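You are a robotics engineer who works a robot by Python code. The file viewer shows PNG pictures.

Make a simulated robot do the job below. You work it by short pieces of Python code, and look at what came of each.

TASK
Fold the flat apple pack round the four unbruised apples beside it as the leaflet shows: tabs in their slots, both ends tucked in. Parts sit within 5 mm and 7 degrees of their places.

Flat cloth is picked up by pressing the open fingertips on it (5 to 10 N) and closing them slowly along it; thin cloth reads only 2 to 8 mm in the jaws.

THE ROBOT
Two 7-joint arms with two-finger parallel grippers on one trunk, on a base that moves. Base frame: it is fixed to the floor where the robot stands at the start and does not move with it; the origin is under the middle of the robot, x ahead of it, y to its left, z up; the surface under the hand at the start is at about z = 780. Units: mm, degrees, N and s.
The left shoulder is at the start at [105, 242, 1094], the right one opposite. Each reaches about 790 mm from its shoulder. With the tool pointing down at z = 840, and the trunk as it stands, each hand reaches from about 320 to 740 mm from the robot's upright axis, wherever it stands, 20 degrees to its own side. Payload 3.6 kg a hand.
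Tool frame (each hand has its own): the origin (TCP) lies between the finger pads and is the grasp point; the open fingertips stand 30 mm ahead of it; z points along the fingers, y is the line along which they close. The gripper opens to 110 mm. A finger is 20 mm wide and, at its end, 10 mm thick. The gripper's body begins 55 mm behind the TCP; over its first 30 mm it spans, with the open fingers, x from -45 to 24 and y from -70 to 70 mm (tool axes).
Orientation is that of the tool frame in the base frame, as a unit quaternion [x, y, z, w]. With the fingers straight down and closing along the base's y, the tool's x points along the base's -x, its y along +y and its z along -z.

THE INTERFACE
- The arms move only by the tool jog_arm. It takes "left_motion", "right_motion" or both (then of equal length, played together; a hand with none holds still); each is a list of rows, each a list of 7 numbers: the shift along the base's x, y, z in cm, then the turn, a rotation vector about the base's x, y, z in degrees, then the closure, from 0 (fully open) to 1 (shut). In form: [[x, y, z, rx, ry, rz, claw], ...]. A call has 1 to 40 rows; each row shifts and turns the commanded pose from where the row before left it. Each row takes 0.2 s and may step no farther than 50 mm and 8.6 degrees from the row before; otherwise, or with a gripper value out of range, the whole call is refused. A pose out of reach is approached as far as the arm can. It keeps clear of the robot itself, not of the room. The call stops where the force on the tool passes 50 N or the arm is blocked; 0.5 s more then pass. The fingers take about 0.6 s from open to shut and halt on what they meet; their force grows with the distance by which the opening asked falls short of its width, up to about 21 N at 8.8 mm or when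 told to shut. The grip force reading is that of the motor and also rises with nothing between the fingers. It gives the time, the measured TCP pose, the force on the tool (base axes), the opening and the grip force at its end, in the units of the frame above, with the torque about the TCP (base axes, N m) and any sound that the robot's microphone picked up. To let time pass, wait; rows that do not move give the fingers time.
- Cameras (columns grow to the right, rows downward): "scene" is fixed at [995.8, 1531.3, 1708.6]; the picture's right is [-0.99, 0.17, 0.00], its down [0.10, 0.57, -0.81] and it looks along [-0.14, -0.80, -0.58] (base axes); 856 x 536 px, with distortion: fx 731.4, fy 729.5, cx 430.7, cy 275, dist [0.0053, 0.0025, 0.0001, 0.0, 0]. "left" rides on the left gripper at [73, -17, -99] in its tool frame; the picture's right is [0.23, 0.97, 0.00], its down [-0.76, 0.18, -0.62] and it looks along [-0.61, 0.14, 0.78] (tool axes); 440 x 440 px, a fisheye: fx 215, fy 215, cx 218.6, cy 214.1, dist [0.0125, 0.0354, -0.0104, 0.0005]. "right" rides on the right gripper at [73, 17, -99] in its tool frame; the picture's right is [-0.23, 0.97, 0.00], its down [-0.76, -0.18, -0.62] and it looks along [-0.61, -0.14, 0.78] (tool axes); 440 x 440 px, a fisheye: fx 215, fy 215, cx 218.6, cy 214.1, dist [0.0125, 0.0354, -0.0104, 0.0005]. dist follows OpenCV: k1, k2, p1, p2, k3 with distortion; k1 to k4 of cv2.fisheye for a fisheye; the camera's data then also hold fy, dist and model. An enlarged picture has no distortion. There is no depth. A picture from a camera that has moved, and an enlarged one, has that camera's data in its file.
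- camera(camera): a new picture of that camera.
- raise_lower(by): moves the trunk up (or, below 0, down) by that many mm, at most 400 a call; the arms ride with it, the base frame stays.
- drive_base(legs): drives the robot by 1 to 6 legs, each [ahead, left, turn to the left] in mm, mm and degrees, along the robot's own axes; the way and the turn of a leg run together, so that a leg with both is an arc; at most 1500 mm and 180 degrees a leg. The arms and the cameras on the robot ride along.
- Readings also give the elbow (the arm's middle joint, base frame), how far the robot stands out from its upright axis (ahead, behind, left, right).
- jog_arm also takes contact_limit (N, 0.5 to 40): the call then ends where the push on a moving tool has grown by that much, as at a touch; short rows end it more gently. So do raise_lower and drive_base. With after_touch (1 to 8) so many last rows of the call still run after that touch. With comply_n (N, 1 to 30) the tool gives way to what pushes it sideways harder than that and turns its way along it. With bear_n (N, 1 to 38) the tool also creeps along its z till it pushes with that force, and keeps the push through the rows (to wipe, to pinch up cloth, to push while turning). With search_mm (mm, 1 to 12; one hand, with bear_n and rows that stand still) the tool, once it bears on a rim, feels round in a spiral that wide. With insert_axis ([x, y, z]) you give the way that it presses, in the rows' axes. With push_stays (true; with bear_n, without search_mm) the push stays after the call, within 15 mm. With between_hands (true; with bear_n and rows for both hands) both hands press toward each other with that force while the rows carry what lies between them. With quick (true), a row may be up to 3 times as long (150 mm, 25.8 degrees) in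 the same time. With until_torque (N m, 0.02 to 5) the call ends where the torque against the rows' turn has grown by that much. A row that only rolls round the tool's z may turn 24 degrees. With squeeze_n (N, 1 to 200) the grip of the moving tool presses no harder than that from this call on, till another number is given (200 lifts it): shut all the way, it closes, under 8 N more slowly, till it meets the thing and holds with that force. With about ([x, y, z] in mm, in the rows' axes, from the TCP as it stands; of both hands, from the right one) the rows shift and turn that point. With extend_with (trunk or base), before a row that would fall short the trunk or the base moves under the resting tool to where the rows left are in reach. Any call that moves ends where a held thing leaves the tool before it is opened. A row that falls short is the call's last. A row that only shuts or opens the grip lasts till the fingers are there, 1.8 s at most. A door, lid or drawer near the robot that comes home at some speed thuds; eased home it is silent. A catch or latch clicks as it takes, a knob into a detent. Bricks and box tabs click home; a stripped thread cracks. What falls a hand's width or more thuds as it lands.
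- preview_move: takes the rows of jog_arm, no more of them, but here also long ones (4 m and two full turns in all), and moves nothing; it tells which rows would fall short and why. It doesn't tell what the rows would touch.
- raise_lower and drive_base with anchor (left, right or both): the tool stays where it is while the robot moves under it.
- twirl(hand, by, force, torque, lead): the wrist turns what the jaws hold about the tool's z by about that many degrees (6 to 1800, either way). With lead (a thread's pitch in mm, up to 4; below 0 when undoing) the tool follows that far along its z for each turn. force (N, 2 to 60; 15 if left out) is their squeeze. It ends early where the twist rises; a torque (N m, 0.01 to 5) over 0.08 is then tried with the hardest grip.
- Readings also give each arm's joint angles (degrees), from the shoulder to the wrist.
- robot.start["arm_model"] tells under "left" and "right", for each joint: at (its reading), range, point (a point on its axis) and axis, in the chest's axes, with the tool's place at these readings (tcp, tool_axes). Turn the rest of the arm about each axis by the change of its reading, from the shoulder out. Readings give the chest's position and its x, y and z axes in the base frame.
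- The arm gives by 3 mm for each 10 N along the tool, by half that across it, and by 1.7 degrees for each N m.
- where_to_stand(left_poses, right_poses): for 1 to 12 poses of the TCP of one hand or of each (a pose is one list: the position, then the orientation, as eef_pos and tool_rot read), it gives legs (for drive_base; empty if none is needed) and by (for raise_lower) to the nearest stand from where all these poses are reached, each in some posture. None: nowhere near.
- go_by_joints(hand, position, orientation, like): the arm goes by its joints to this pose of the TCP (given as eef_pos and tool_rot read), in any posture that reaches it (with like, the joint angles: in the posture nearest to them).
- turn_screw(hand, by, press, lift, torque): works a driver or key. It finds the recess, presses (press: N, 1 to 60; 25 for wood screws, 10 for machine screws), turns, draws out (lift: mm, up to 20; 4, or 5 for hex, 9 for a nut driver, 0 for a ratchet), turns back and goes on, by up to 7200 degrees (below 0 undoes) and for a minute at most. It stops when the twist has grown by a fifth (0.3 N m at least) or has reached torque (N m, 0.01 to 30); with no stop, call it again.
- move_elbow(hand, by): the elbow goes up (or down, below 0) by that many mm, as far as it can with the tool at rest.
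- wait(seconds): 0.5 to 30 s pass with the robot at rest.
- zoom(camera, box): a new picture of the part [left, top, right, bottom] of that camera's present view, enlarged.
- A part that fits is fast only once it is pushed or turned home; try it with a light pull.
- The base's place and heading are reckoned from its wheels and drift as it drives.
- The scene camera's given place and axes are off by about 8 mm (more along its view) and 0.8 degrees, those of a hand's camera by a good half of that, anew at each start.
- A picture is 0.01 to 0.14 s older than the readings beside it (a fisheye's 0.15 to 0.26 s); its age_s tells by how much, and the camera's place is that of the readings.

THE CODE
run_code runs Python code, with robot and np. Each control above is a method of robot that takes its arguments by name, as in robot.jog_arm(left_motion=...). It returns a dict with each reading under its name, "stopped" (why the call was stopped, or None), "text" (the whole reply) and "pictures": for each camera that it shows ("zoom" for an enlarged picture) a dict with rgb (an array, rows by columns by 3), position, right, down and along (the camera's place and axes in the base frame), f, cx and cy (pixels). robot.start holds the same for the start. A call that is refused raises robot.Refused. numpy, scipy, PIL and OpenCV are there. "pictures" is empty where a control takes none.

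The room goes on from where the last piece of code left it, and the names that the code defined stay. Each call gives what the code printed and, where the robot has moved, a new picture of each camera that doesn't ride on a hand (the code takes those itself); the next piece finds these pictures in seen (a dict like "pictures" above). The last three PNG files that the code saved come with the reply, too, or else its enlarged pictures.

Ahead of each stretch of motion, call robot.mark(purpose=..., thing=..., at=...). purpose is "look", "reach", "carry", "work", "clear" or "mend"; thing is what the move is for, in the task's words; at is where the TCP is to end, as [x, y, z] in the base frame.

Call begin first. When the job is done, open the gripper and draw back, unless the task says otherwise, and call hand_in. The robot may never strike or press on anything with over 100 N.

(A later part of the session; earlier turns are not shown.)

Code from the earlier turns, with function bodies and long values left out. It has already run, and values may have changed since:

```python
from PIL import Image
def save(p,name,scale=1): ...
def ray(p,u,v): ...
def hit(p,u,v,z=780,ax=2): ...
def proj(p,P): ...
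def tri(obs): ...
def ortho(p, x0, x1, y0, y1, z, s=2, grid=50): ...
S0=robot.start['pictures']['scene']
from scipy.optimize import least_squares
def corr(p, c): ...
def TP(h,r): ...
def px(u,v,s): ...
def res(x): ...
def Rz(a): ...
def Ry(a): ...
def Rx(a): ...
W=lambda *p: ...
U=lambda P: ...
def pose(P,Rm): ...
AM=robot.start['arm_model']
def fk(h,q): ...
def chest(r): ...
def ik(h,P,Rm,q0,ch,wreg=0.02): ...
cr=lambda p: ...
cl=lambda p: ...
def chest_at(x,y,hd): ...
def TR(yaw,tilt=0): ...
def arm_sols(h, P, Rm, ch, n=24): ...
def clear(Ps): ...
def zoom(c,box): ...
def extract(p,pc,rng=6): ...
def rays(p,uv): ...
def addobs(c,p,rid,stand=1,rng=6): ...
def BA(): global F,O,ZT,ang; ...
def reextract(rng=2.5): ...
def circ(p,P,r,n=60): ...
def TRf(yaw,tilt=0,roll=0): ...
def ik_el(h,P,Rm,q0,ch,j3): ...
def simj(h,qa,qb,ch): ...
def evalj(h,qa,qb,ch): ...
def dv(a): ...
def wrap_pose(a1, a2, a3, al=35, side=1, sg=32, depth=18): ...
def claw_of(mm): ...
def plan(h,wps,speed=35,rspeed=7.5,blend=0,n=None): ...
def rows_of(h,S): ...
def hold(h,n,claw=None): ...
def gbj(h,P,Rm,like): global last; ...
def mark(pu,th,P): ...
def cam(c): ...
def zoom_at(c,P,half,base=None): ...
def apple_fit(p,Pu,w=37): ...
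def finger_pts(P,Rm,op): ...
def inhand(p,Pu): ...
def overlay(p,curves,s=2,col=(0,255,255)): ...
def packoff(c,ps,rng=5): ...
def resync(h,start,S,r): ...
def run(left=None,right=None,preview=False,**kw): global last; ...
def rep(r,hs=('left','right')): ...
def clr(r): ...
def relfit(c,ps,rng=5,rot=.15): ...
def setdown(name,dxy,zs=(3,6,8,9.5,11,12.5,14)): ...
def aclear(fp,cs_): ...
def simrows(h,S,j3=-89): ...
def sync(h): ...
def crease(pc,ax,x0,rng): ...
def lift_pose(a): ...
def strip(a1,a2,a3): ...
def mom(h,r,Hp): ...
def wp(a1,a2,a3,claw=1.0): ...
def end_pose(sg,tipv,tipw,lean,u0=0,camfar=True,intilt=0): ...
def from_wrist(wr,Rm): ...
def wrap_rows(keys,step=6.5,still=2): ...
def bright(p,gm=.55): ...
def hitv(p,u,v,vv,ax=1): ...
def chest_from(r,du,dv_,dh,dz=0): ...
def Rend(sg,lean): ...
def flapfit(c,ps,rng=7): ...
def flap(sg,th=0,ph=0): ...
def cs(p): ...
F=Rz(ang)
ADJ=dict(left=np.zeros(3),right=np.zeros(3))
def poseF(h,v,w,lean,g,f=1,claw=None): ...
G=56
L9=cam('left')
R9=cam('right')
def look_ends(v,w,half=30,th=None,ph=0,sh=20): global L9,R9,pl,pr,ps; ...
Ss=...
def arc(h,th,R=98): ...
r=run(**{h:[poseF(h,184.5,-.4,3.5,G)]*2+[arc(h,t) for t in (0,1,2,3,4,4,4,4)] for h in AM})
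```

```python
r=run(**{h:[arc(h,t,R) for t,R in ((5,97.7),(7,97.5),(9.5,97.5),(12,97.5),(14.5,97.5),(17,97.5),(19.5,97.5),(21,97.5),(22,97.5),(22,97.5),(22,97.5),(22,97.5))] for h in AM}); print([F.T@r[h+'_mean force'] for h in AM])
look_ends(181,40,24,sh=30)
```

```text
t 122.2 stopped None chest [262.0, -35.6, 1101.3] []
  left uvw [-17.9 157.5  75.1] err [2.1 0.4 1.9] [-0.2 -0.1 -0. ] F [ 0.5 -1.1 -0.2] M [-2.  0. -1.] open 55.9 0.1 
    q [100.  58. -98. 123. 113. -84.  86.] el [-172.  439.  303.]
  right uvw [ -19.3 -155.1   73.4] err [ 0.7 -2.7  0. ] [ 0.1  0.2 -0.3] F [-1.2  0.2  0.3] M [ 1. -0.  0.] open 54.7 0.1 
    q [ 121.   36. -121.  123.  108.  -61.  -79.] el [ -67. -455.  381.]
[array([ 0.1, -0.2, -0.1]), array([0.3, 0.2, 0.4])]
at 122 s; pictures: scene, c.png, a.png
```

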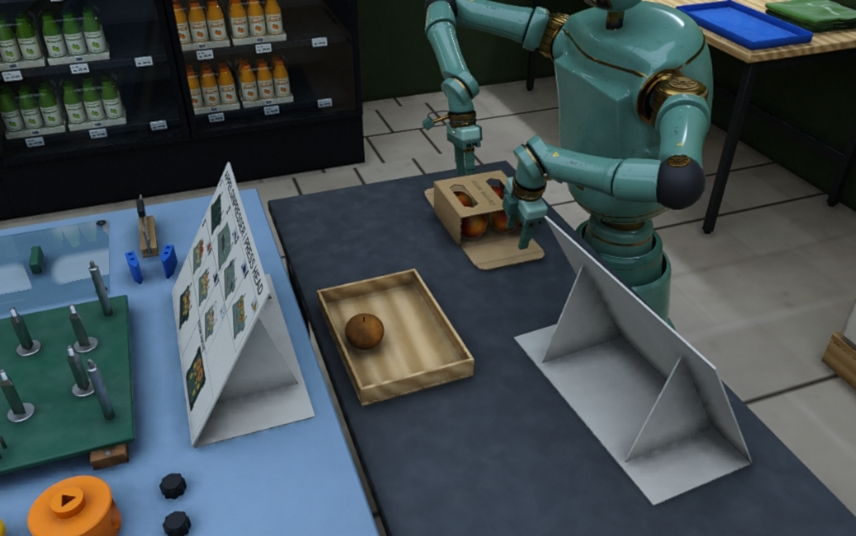

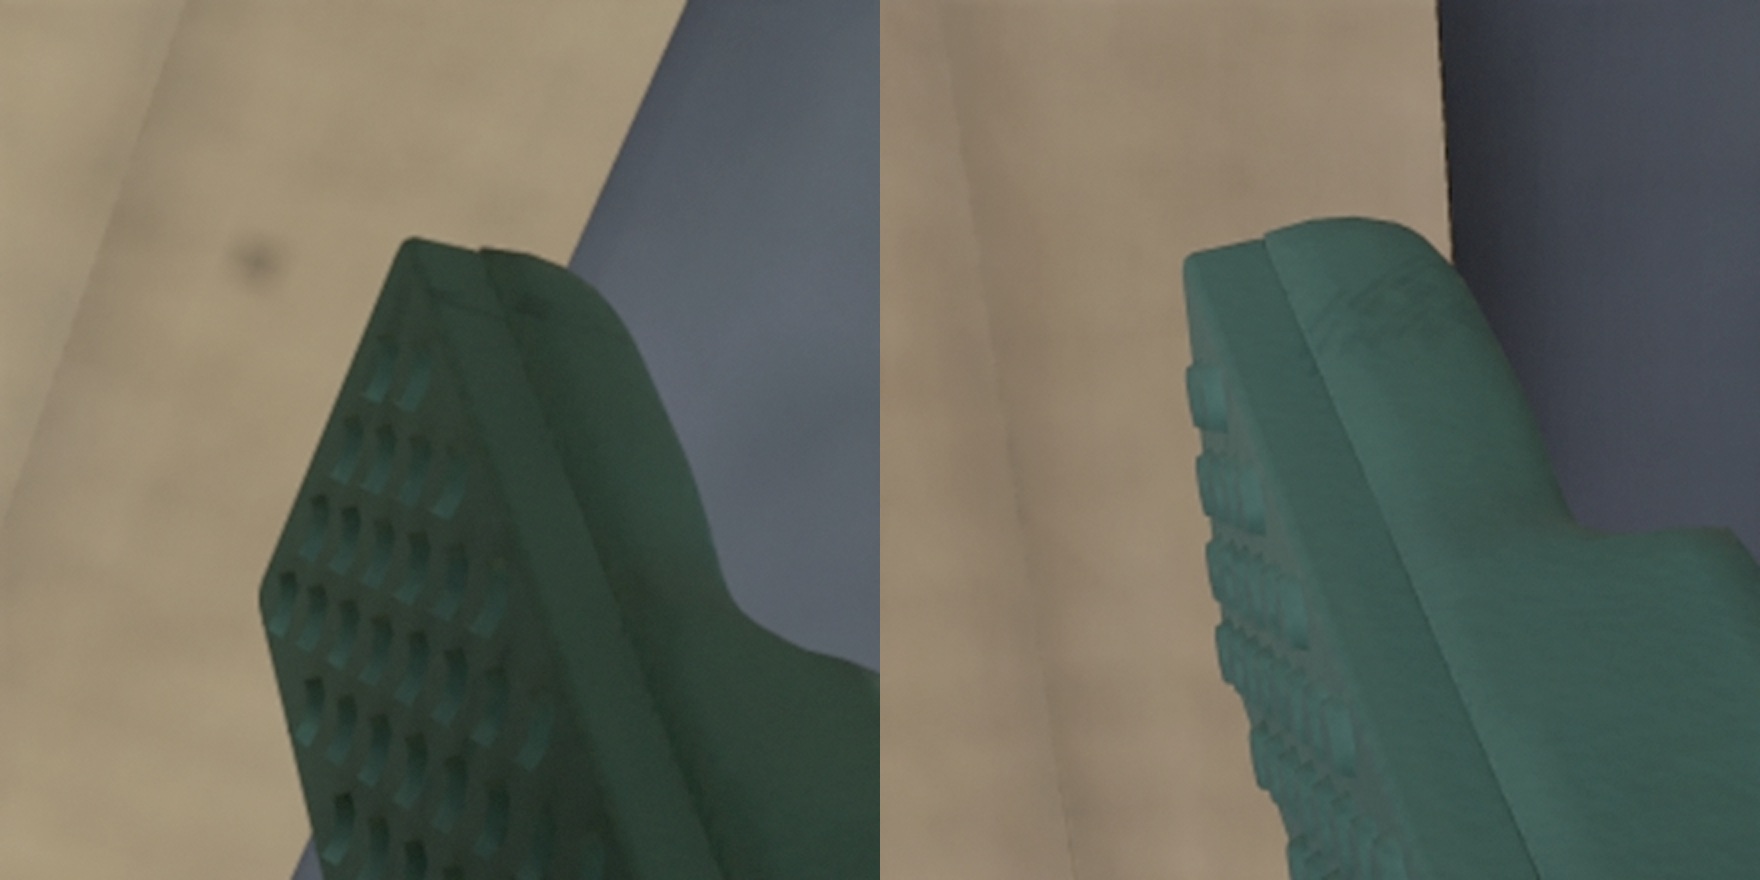

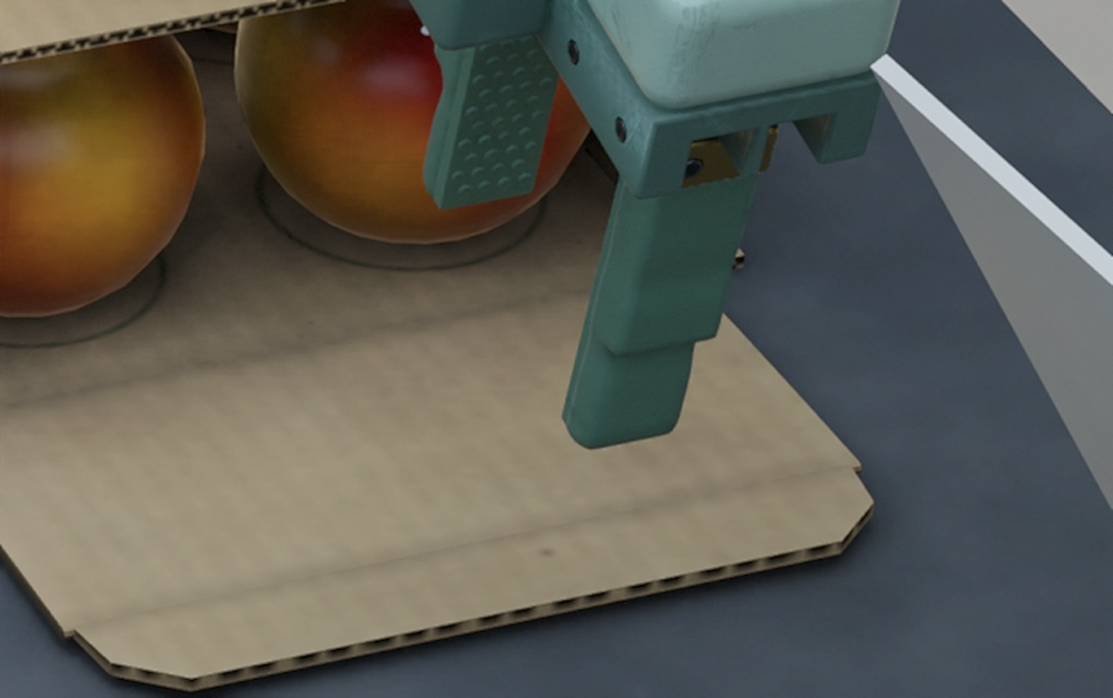

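```python
ps=zoom_at('scene',W(0,150,5),32,S0); Image.fromarray(overlay(bright(cs(ps),.7),[],1.8)).save('a.png')
pr=zoom_at('right',W(50,-150,5),60,R9); pr2=zoom_at('right',W(-70,-170,5),30,R9)
Image.fromarray(np.hstack([overlay(bright(cr(pr),.7),[],2),overlay(bright(cr(R9),.7),[],2)])).save('b.png')
pl=zoom_at('left',W(-60,150,5),60,L9)
Image.fromarray(np.hstack([overlay(bright(cl(pl),.7),[],2),overlay(bright(cl(L9),.7),[],2)])).save('c.png')
```

```text
at 122 s; pictures: a.png, b.png, c.png
```

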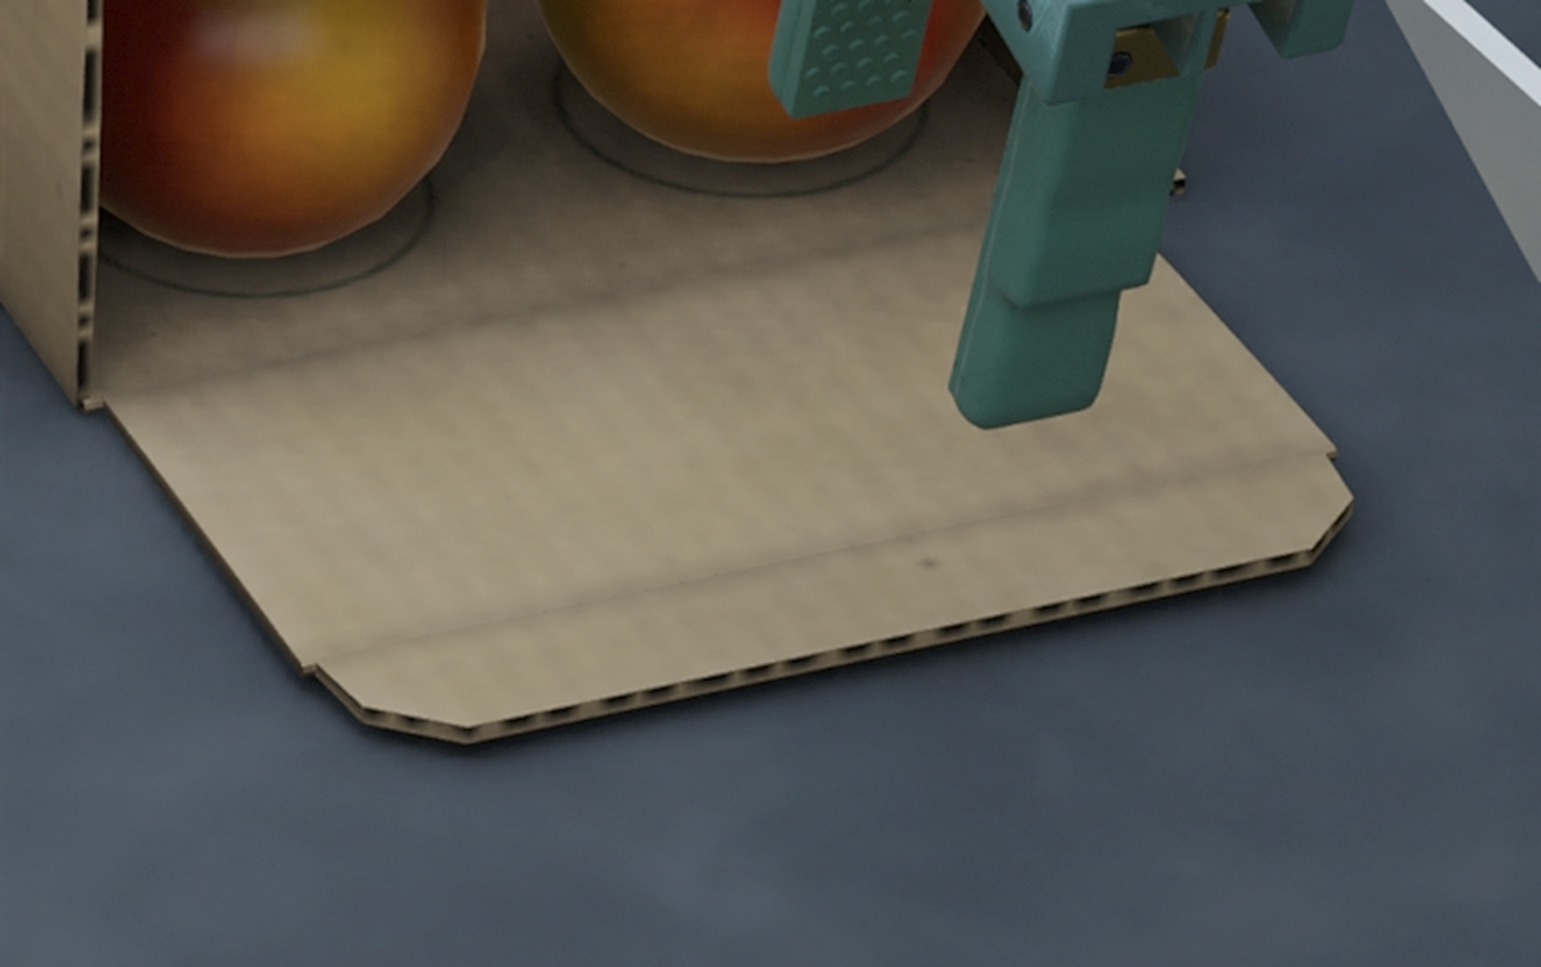

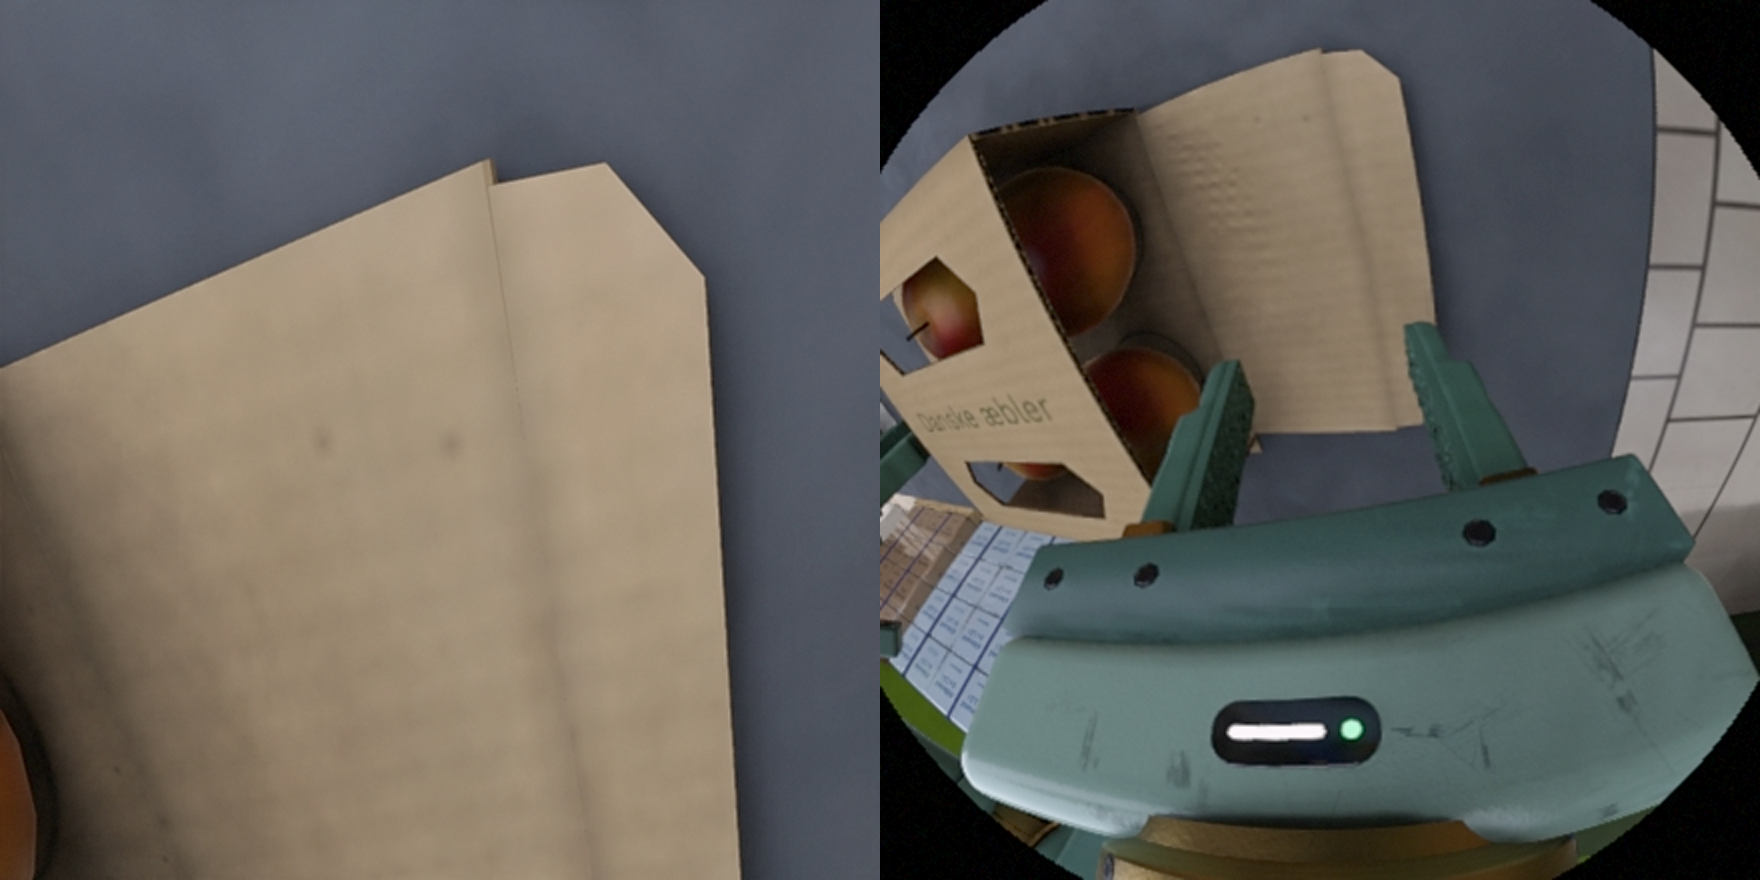

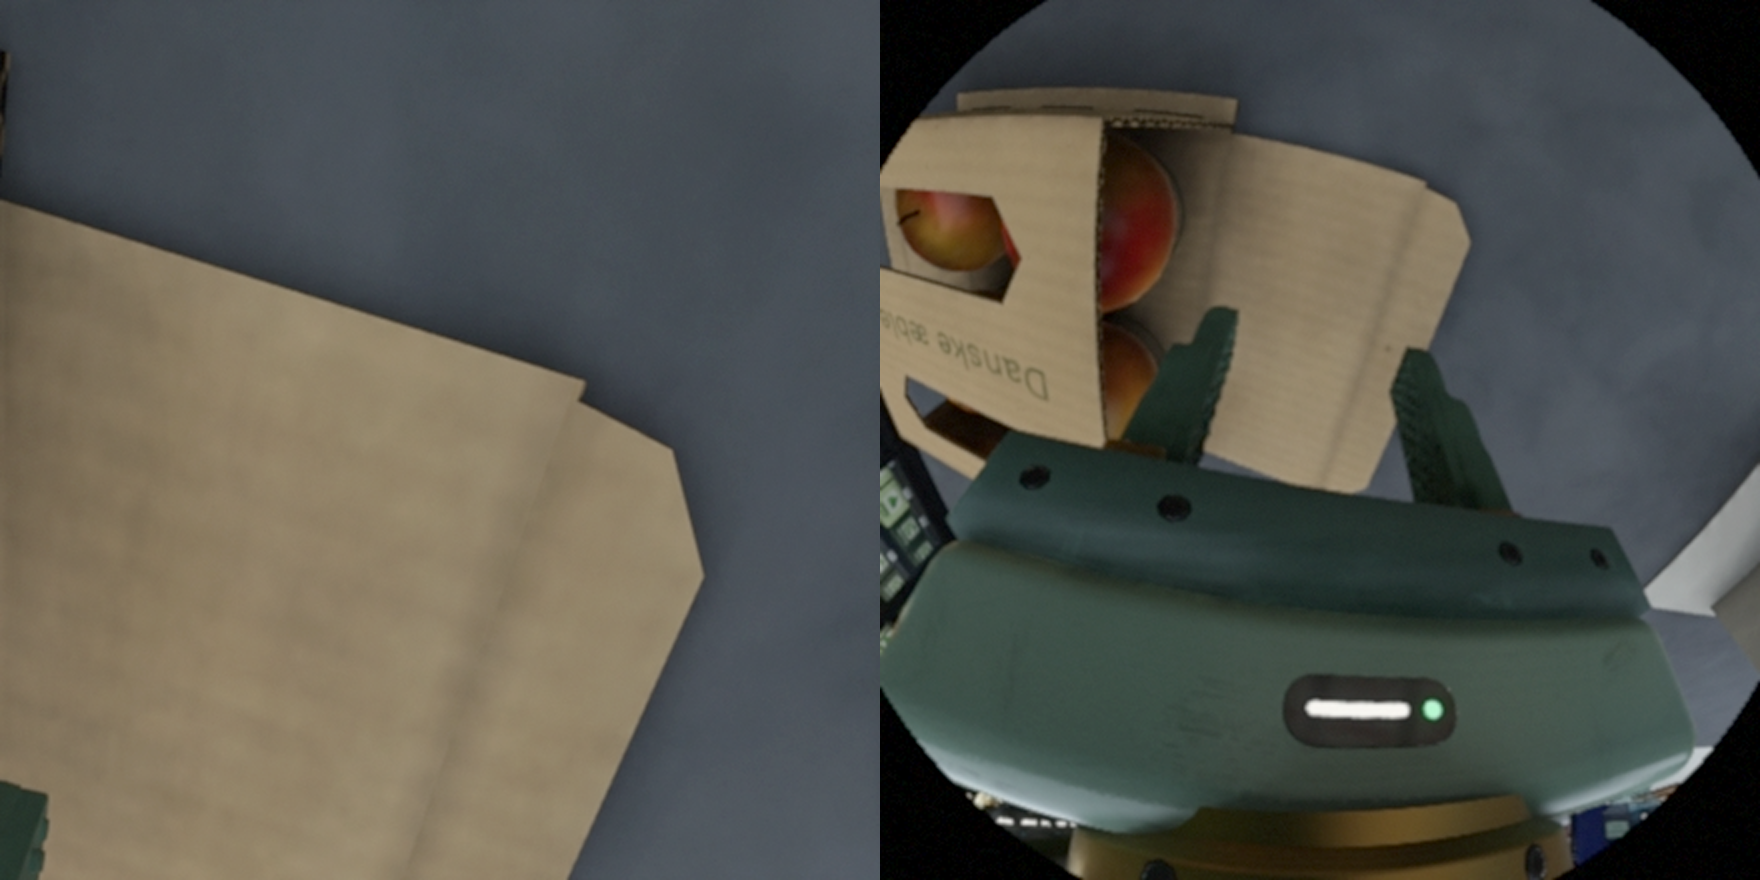

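```python
def fpt(sg,kind,u,th,ph,side=1):
    e=lambda a:np.array([0,sg*np.cos(np.radians(a)),np.sin(np.radians(a))]); h=np.array([u,sg*86.5,1.5])
    if kind=='root': return h+[0,0,1.5]
    if kind=='top': return np.array([u,sg*86.5,83.05])
    k=h+77.5*e(th)
    if kind=='knuckle': return k+side*1.5*e(th+90)
    return k+(23.9 if kind=='tip' else 13.5)*e(th+ph)+side*1.5*e(th+ph+90)
def fitflap(sg,obs,x0=(0,0),fixph=False):
    def f(x):
        o=[]
        for p,kind,u,uv,*sd in obs:
            P=Rz(x[4])@fpt(sg,kind,u,x[0],x[1],*sd)+[x[2],x[3],x[5]]; d=ray(p,*uv); o+=list(np.cross(d,W(P)-p['position'])/.3)
        return np.array(o+[(x[1]-x0[1])*(1 if fixph else .01),x[2]/3,x[3]/3,x[4]/.5,x[5]/1.])
    s=least_squares(f,[x0[0],x0[1],0,0,0,0])
    with np.printoptions(precision=2): print('th,ph,du,dv,yaw,dw',s.x,'cost',round(s.cost,1),'sd',np.sqrt(np.diag(np.linalg.inv(s.jac.T@s.jac))))
    return s.x
pc=cs(ps); fitflap(1,[(pc,'root',83.4,px(103,399,1.8)),(pc,'knuckle',83.4,px(303,668,1.8)),(pc,'tip',67,px(470,726,1.8)),(pc,'tip',-67,px(1309,549,1.8)),(pc,'knuckle',-83.4,px(1337,451,1.8)),(pc,'root',-97.3,px(1186,175,1.8))])
pc=cr(pr); pf=cr(R9); fitflap(-1,[(pf,'root',83.4,px(1139-880,113,2)),(pc,'knuckle',83.4,px(487,159,2)),(pc,'tip',67,px(704,277,2)),(pf,'knuckle',-83.4,px(1397-880,431,2)),(pf,'root',-97.3,px(1262-880,452,2)),(pf,'top',88,px(968-880,134,2))])
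pc=cl(pl); pf=cl(L9); fitflap(1,[(pf,'root',-97.3,px(1237-880,99,2)),(pc,'root',-83.4,px(1,199,2)),(pc,'knuckle',-83.4,px(586,381,2)),(pc,'tip',-67,px(704,575,2)),(pf,'tip',67,px(1368-880,488,2))])
```

```text
th,ph,du,dv,yaw,dw [ 1.03  2.8   0.37  0.61  0.08 -0.14] cost 3.5 sd [0.26 0.96 0.63 1.06 0.1  0.76]
th,ph,du,dv,yaw,dw [ 1.92 12.02  0.35  0.37 -0.27  0.14] cost 13.1 sd [0.36 2.72 0.22 0.17 0.09 0.27]
th,ph,du,dv,yaw,dw [-2.24 14.8   2.61  2.55  0.09  0.44] cost 10.0 sd [1.26 4.4  0.33 0.35 0.13 0.72]
at 122 s; pictures: none, as the robot has not moved
```

```python
mark('mend','tuck flaps of the apple pack',poseF('left',185,0,6,G)[0])
DL=dict(left=2.,right=6.); T0=dict(left=.8,right=3.2); R0c=dict(left=98.5,right=98.)
def arc2(h,th,R,lean):
    a=np.radians(th); l=np.radians(lean); return poseF(h,86.5+R*np.cos(a)-DL[h]*np.sin(l),1.5+R*np.sin(a)-DL[h]*np.cos(l),lean,G)
Ss={h:plan(h,[poseF(h,193,18,7,G),poseF(h,192,2.5,6,G)],speed=[10,5],n=6)+[poseF(h,v,w,6,G) for v,w in ((191,.8),(189,.3),(187,.3),(185.3,.3),(184.7,.3))] for h in AM}
r=run(**{h:Ss[h]+[Ss[h][-1]]*3 for h in AM}); Fm=[F.T@r[h+'_mean force'] for h in AM]; print(Fm)
look_ends(188,6,24,sh=24)
```

```text
t 125.1 stopped None chest [261.8, -35.5, 1101.3] []
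  left uvw [-19.4 163.5  34.2] err [0.6 2.8 0.4] [ 0.5 -0.1  0. ] F [-0.7  9.1 -0.2] M [30.  4. -2.] open 58.0 4.3 
    q [  98.   54. -102.  121.  106.  -87.   91.] el [-159.  427.  290.]
  right uvw [ -17.5 -159.9   35.5] err [ 2.5 -3.9  1.6] [-0.6  0.4 -0.2] F [-0.4 -9.2  1.9] M [-36.  -4.   1.] open 57.0 4.2 
    q [ 118.   31. -125.  120.  105.  -64.  -74.] el [ -54. -430.  367.]
[array([-0.4,  9. , -0. ]), array([ 0.5, -9. ,  1.8])]
at 125 s; pictures: scene, c.png, a.png
```

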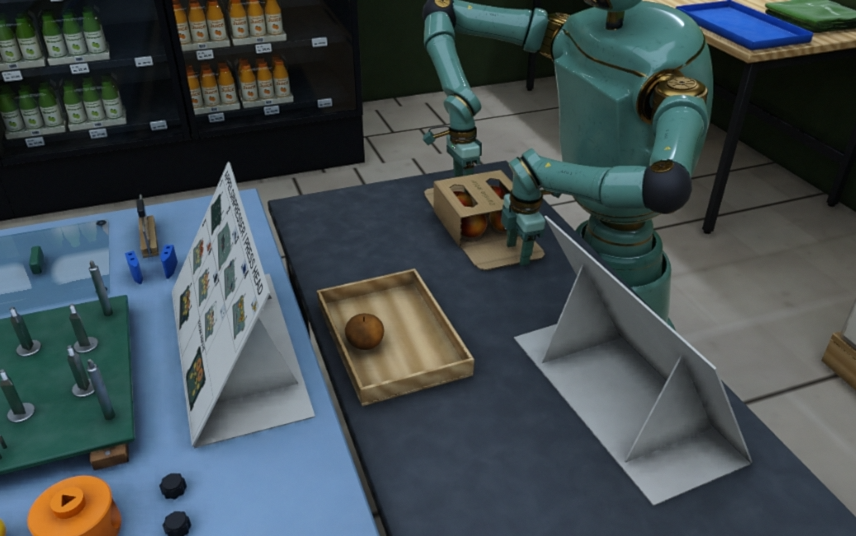

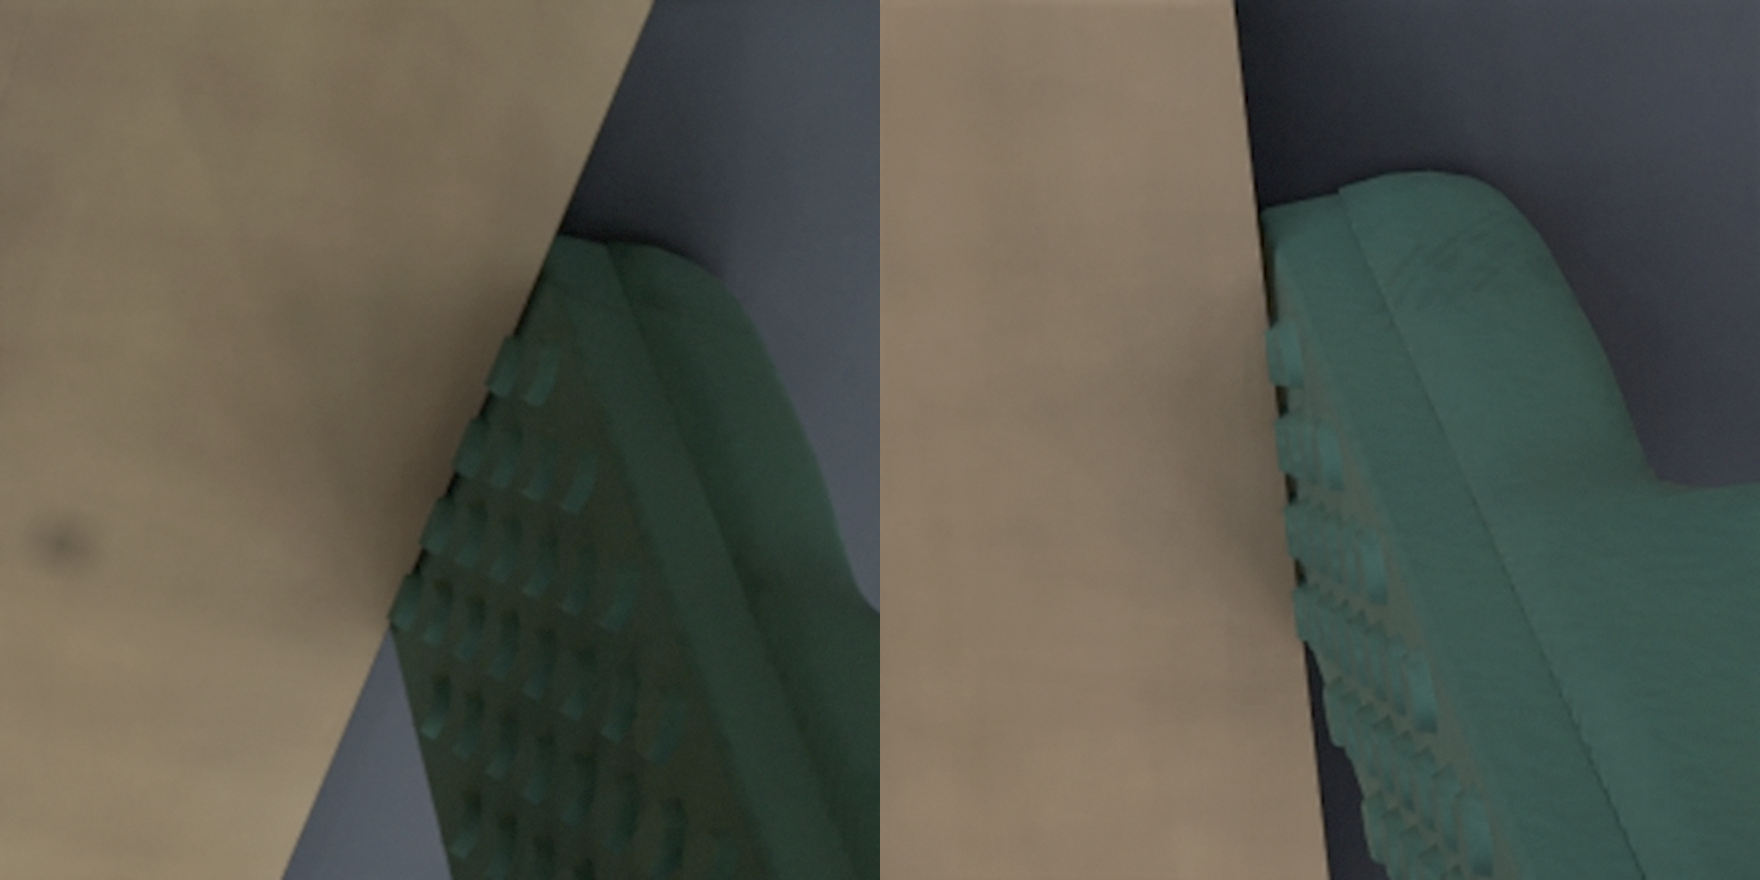

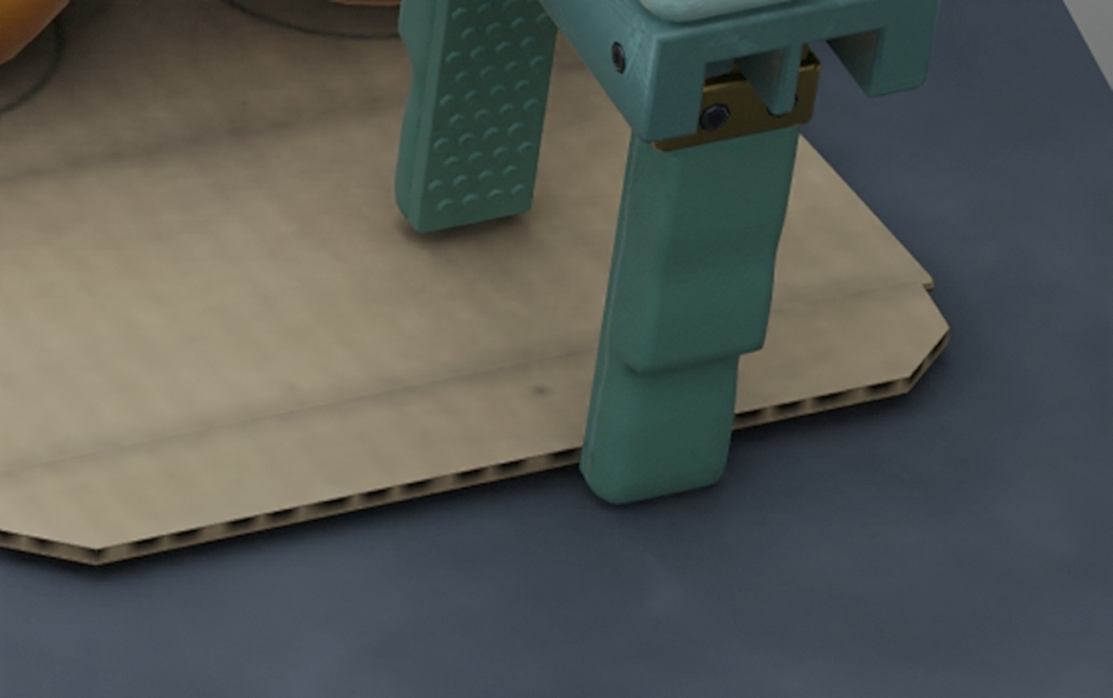

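```python
DL=dict(left=2.,right=3.)
mark('work','end flaps of the apple pack, raise by their edges',arc2('left',35,92,30)[0])
def lift(keys,still=3):
    r=run(**{h:[arc2(h,*k) for k in list(keys)+[keys[-1]]*still] for h in AM}); print([F.T@r[h+'_mean force'] for h in AM]); return r
lift(((1.8,98.4,6),(3.2,98.3,6.3),(5,98.1,7),(7,97.8,8),(9,97.4,9),(10.3,97.2,9.6),(11,97,10)))
look_ends(186,21,30,sh=28)
```

```text
t 127.5 stopped None chest [260.8, -35.0, 1100.3] []
  left uvw [-19.7 162.8  54.5] err [0.3 3.2 1.3] [ 0.8 -0.   0.1] F [-1.  13.3  2.4] M [45.  3.  1.] open 59.2 6.3 
    q [ 99.  56. -99. 122. 110. -85.  88.] el [-168.  437.  296.]
  right uvw [ -18.8 -159.    53.4] err [ 1.2 -4.1  1.1] [-0.9  0.2 -0.3] F [ -0.2 -12.1   1.6] M [-46.  -1.  -1.] open 59.2 6.7 
    q [ 120.   34. -124.  122.  106.  -62.  -77.] el [ -62. -440.  377.]
[array([-0.7, 12.4,  1.6]), array([ -0.4, -11.6,   1.2])]
at 127 s; pictures: scene, c.png, a.png
```

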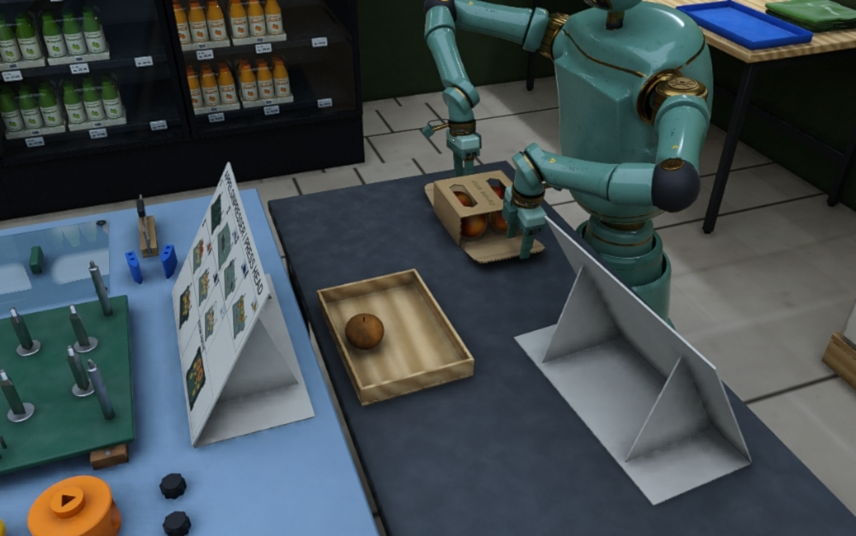

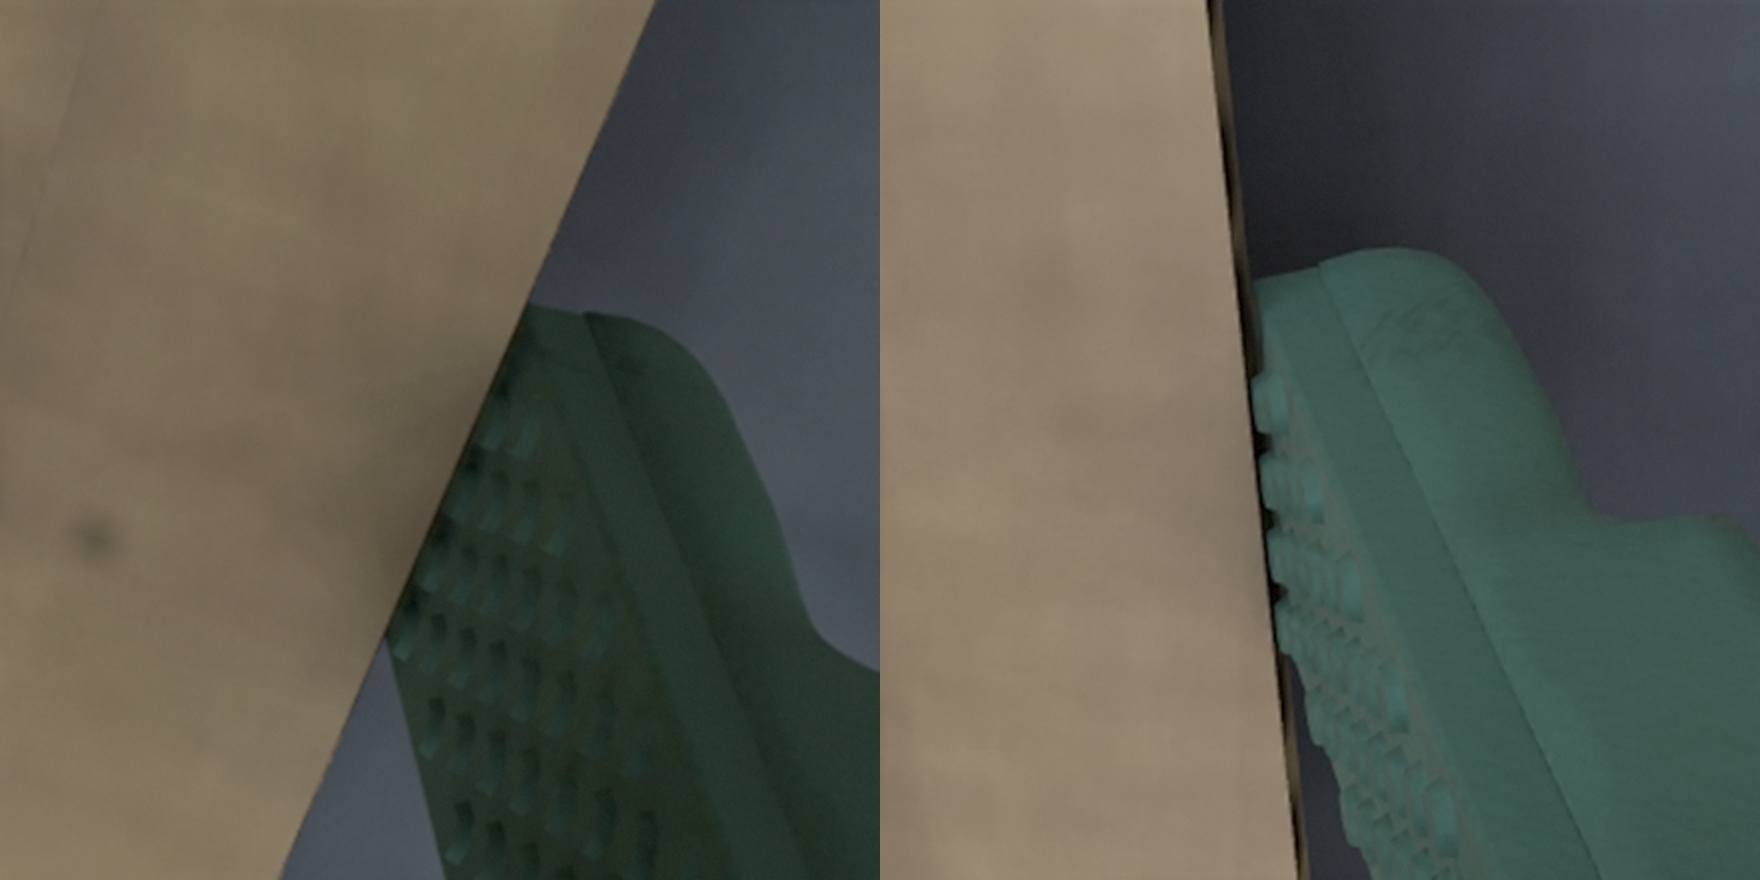

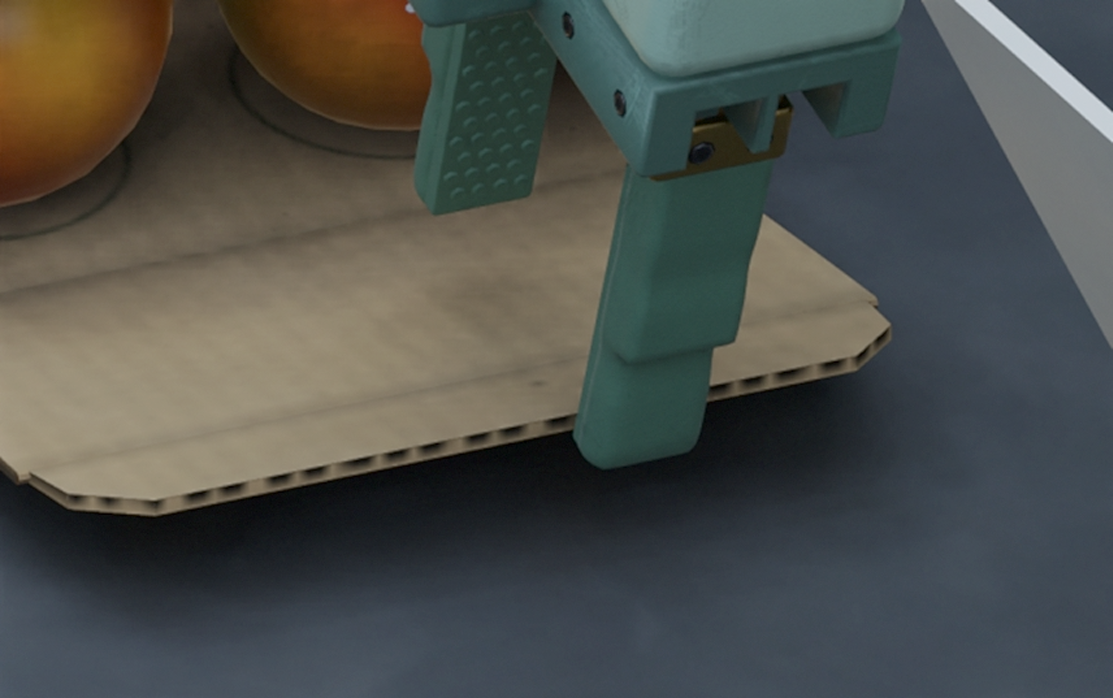

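```python
lift(((12,97,11),(14.5,96.9,13),(17,96.8,15),(19.5,96.7,17),(22,96.6,19),(23.3,96.5,20),(24,96.5,20.5)))
look_ends(180,43,30,sh=32)
```

```text
t 129.5 stopped None chest [261.0, -35.2, 1100.3] []
  left uvw [-21.3 158.8  78.8] err [-1.3 -0.   1.3] [ 0.4 -0.2  0.1] F [-0.7  5.7  1. ] M [21. -2.  0.] open 57.5 1.7 
    q [ 97.  62. -94. 122. 115. -78.  78.] el [-194.  452.  293.]
  right uvw [ -18.6 -158.1   78.3] err [ 1.4 -4.2  1.6] [-0.6  0.4 -0.1] F [ 0.3 -8.1  1.2] M [-28.  -4.   3.] open 57.7 3.6 
    q [ 118.   42. -120.  125.  107.  -56.  -85.] el [ -85. -480.  367.]
[array([0.3, 5.5, 1.2]), array([ 0.6, -7.6,  1.9])]
at 130 s; pictures: scene, c.png, a.png
```

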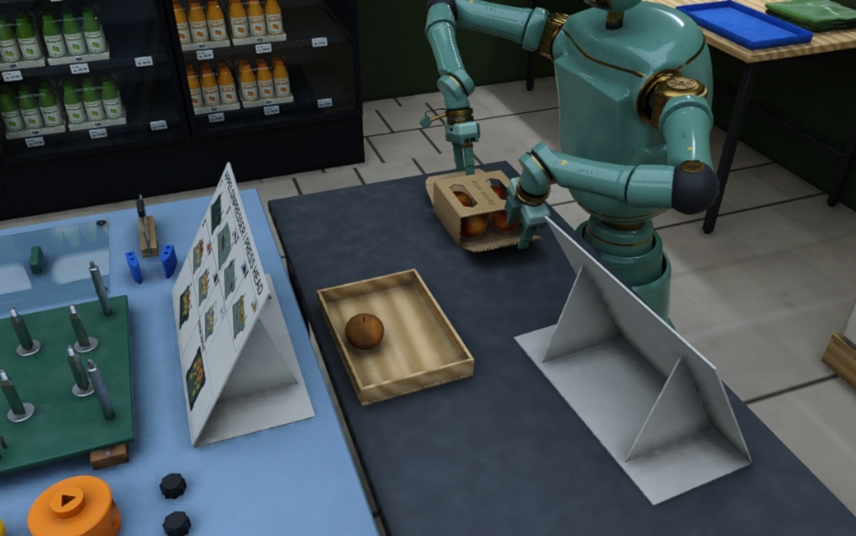

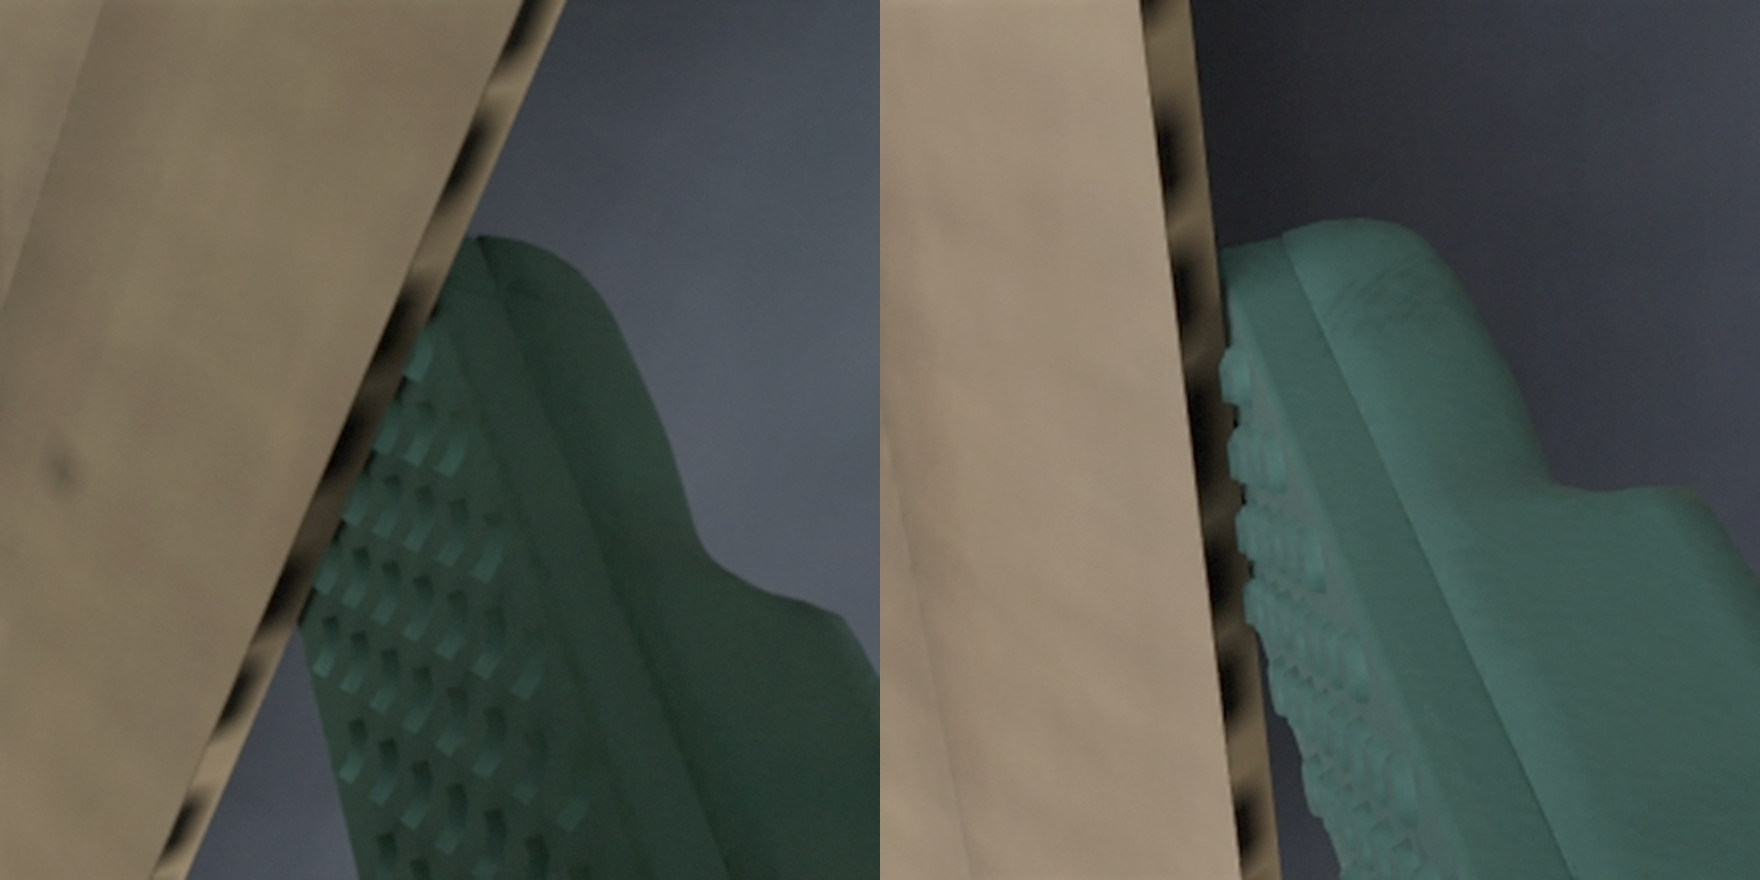

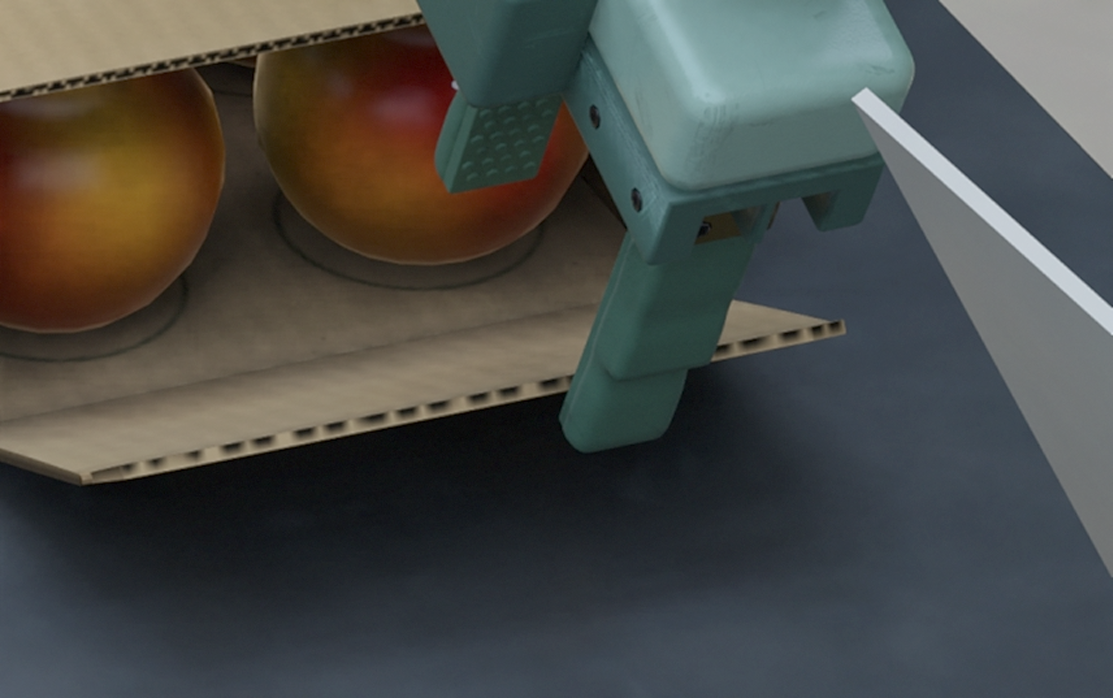

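```python
def e2(a): return np.array([np.cos(np.radians(a)),np.sin(np.radians(a))])
H2d=np.array([86.5,1.5])
def pinch(h,th,lean,s0=7,claw=1.0):
    T=H2d+77.5*e2(th)+s0*e2(90-lean); return poseF(h,T[0],T[1],lean,3,0,claw)
mark('reach','tuck flaps of the apple pack',pinch('left',25,35)[0])
keys=((173,39,23,56),(171,39,26.5,56),(168.5,39,30,52),(166,39,33,46),(164,39,35,40),(162.5,39,35,34),(162,39,35,28),(162,39,35,22),(162,39,35,18),(162,39,35,18),(162,39,35,18),(162,39,35,18))
Ss={h:[poseF(h,v,w,l,g) for v,w,l,g in keys] for h in AM}
print(simrows('left',Ss['left'],-92))
run(**{h:Ss[h]+[pinch(h,25-3*t,35-57*t) for t in np.linspace(0,1,9)] for h in AM},preview=True)
r=run(**Ss); print([F.T@r[h+'_mean force'] for h in AM])
look_ends(163,45,50,sh=34)
Image.fromarray(np.hstack([overlay(bright(cl(L9),.7),flap(1,32,0),2),overlay(bright(cr(R9),.7),flap(-1,32,0),2)])).save('b.png')
```

```text
([158, 152, 145, 138, 132, 131, 129, 127, 126, 126, 126, 126], array([ 90.,  69., -92., 118., 124., -65.,  54.]))
21 rows: every row is in reach
t 132.0 stopped None chest [261.1, -34.9, 1100.3] []
  left uvw [-20.5 172.8  68.5] err [-0.5  0.3 -0.9] [-0.2 -0.1  0.3] F [ 0.4  0.7 -1.4] M [-1.  0.  1.] open 18.4 1.2 
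    q [ 88.  69. -90. 118. 124. -65.  55.] el [-233.  472.  278.]
  right uvw [ -18.4 -167.8   69.9] err [1.6 0.  0.3] [-0.2  0.5  0.1] F [-1.  -1.1 -0.8] M [-1.  2.  4.] open 18.3 0.3 
    q [ 109.   54. -115.  125.  108.  -45. -104.] el [-122. -525.  321.]
[array([ 0.4,  0.8, -0.8]), array([-0.6, -1. , -1.1])]
at 132 s; pictures: scene, c.png, a.png, b.png
```

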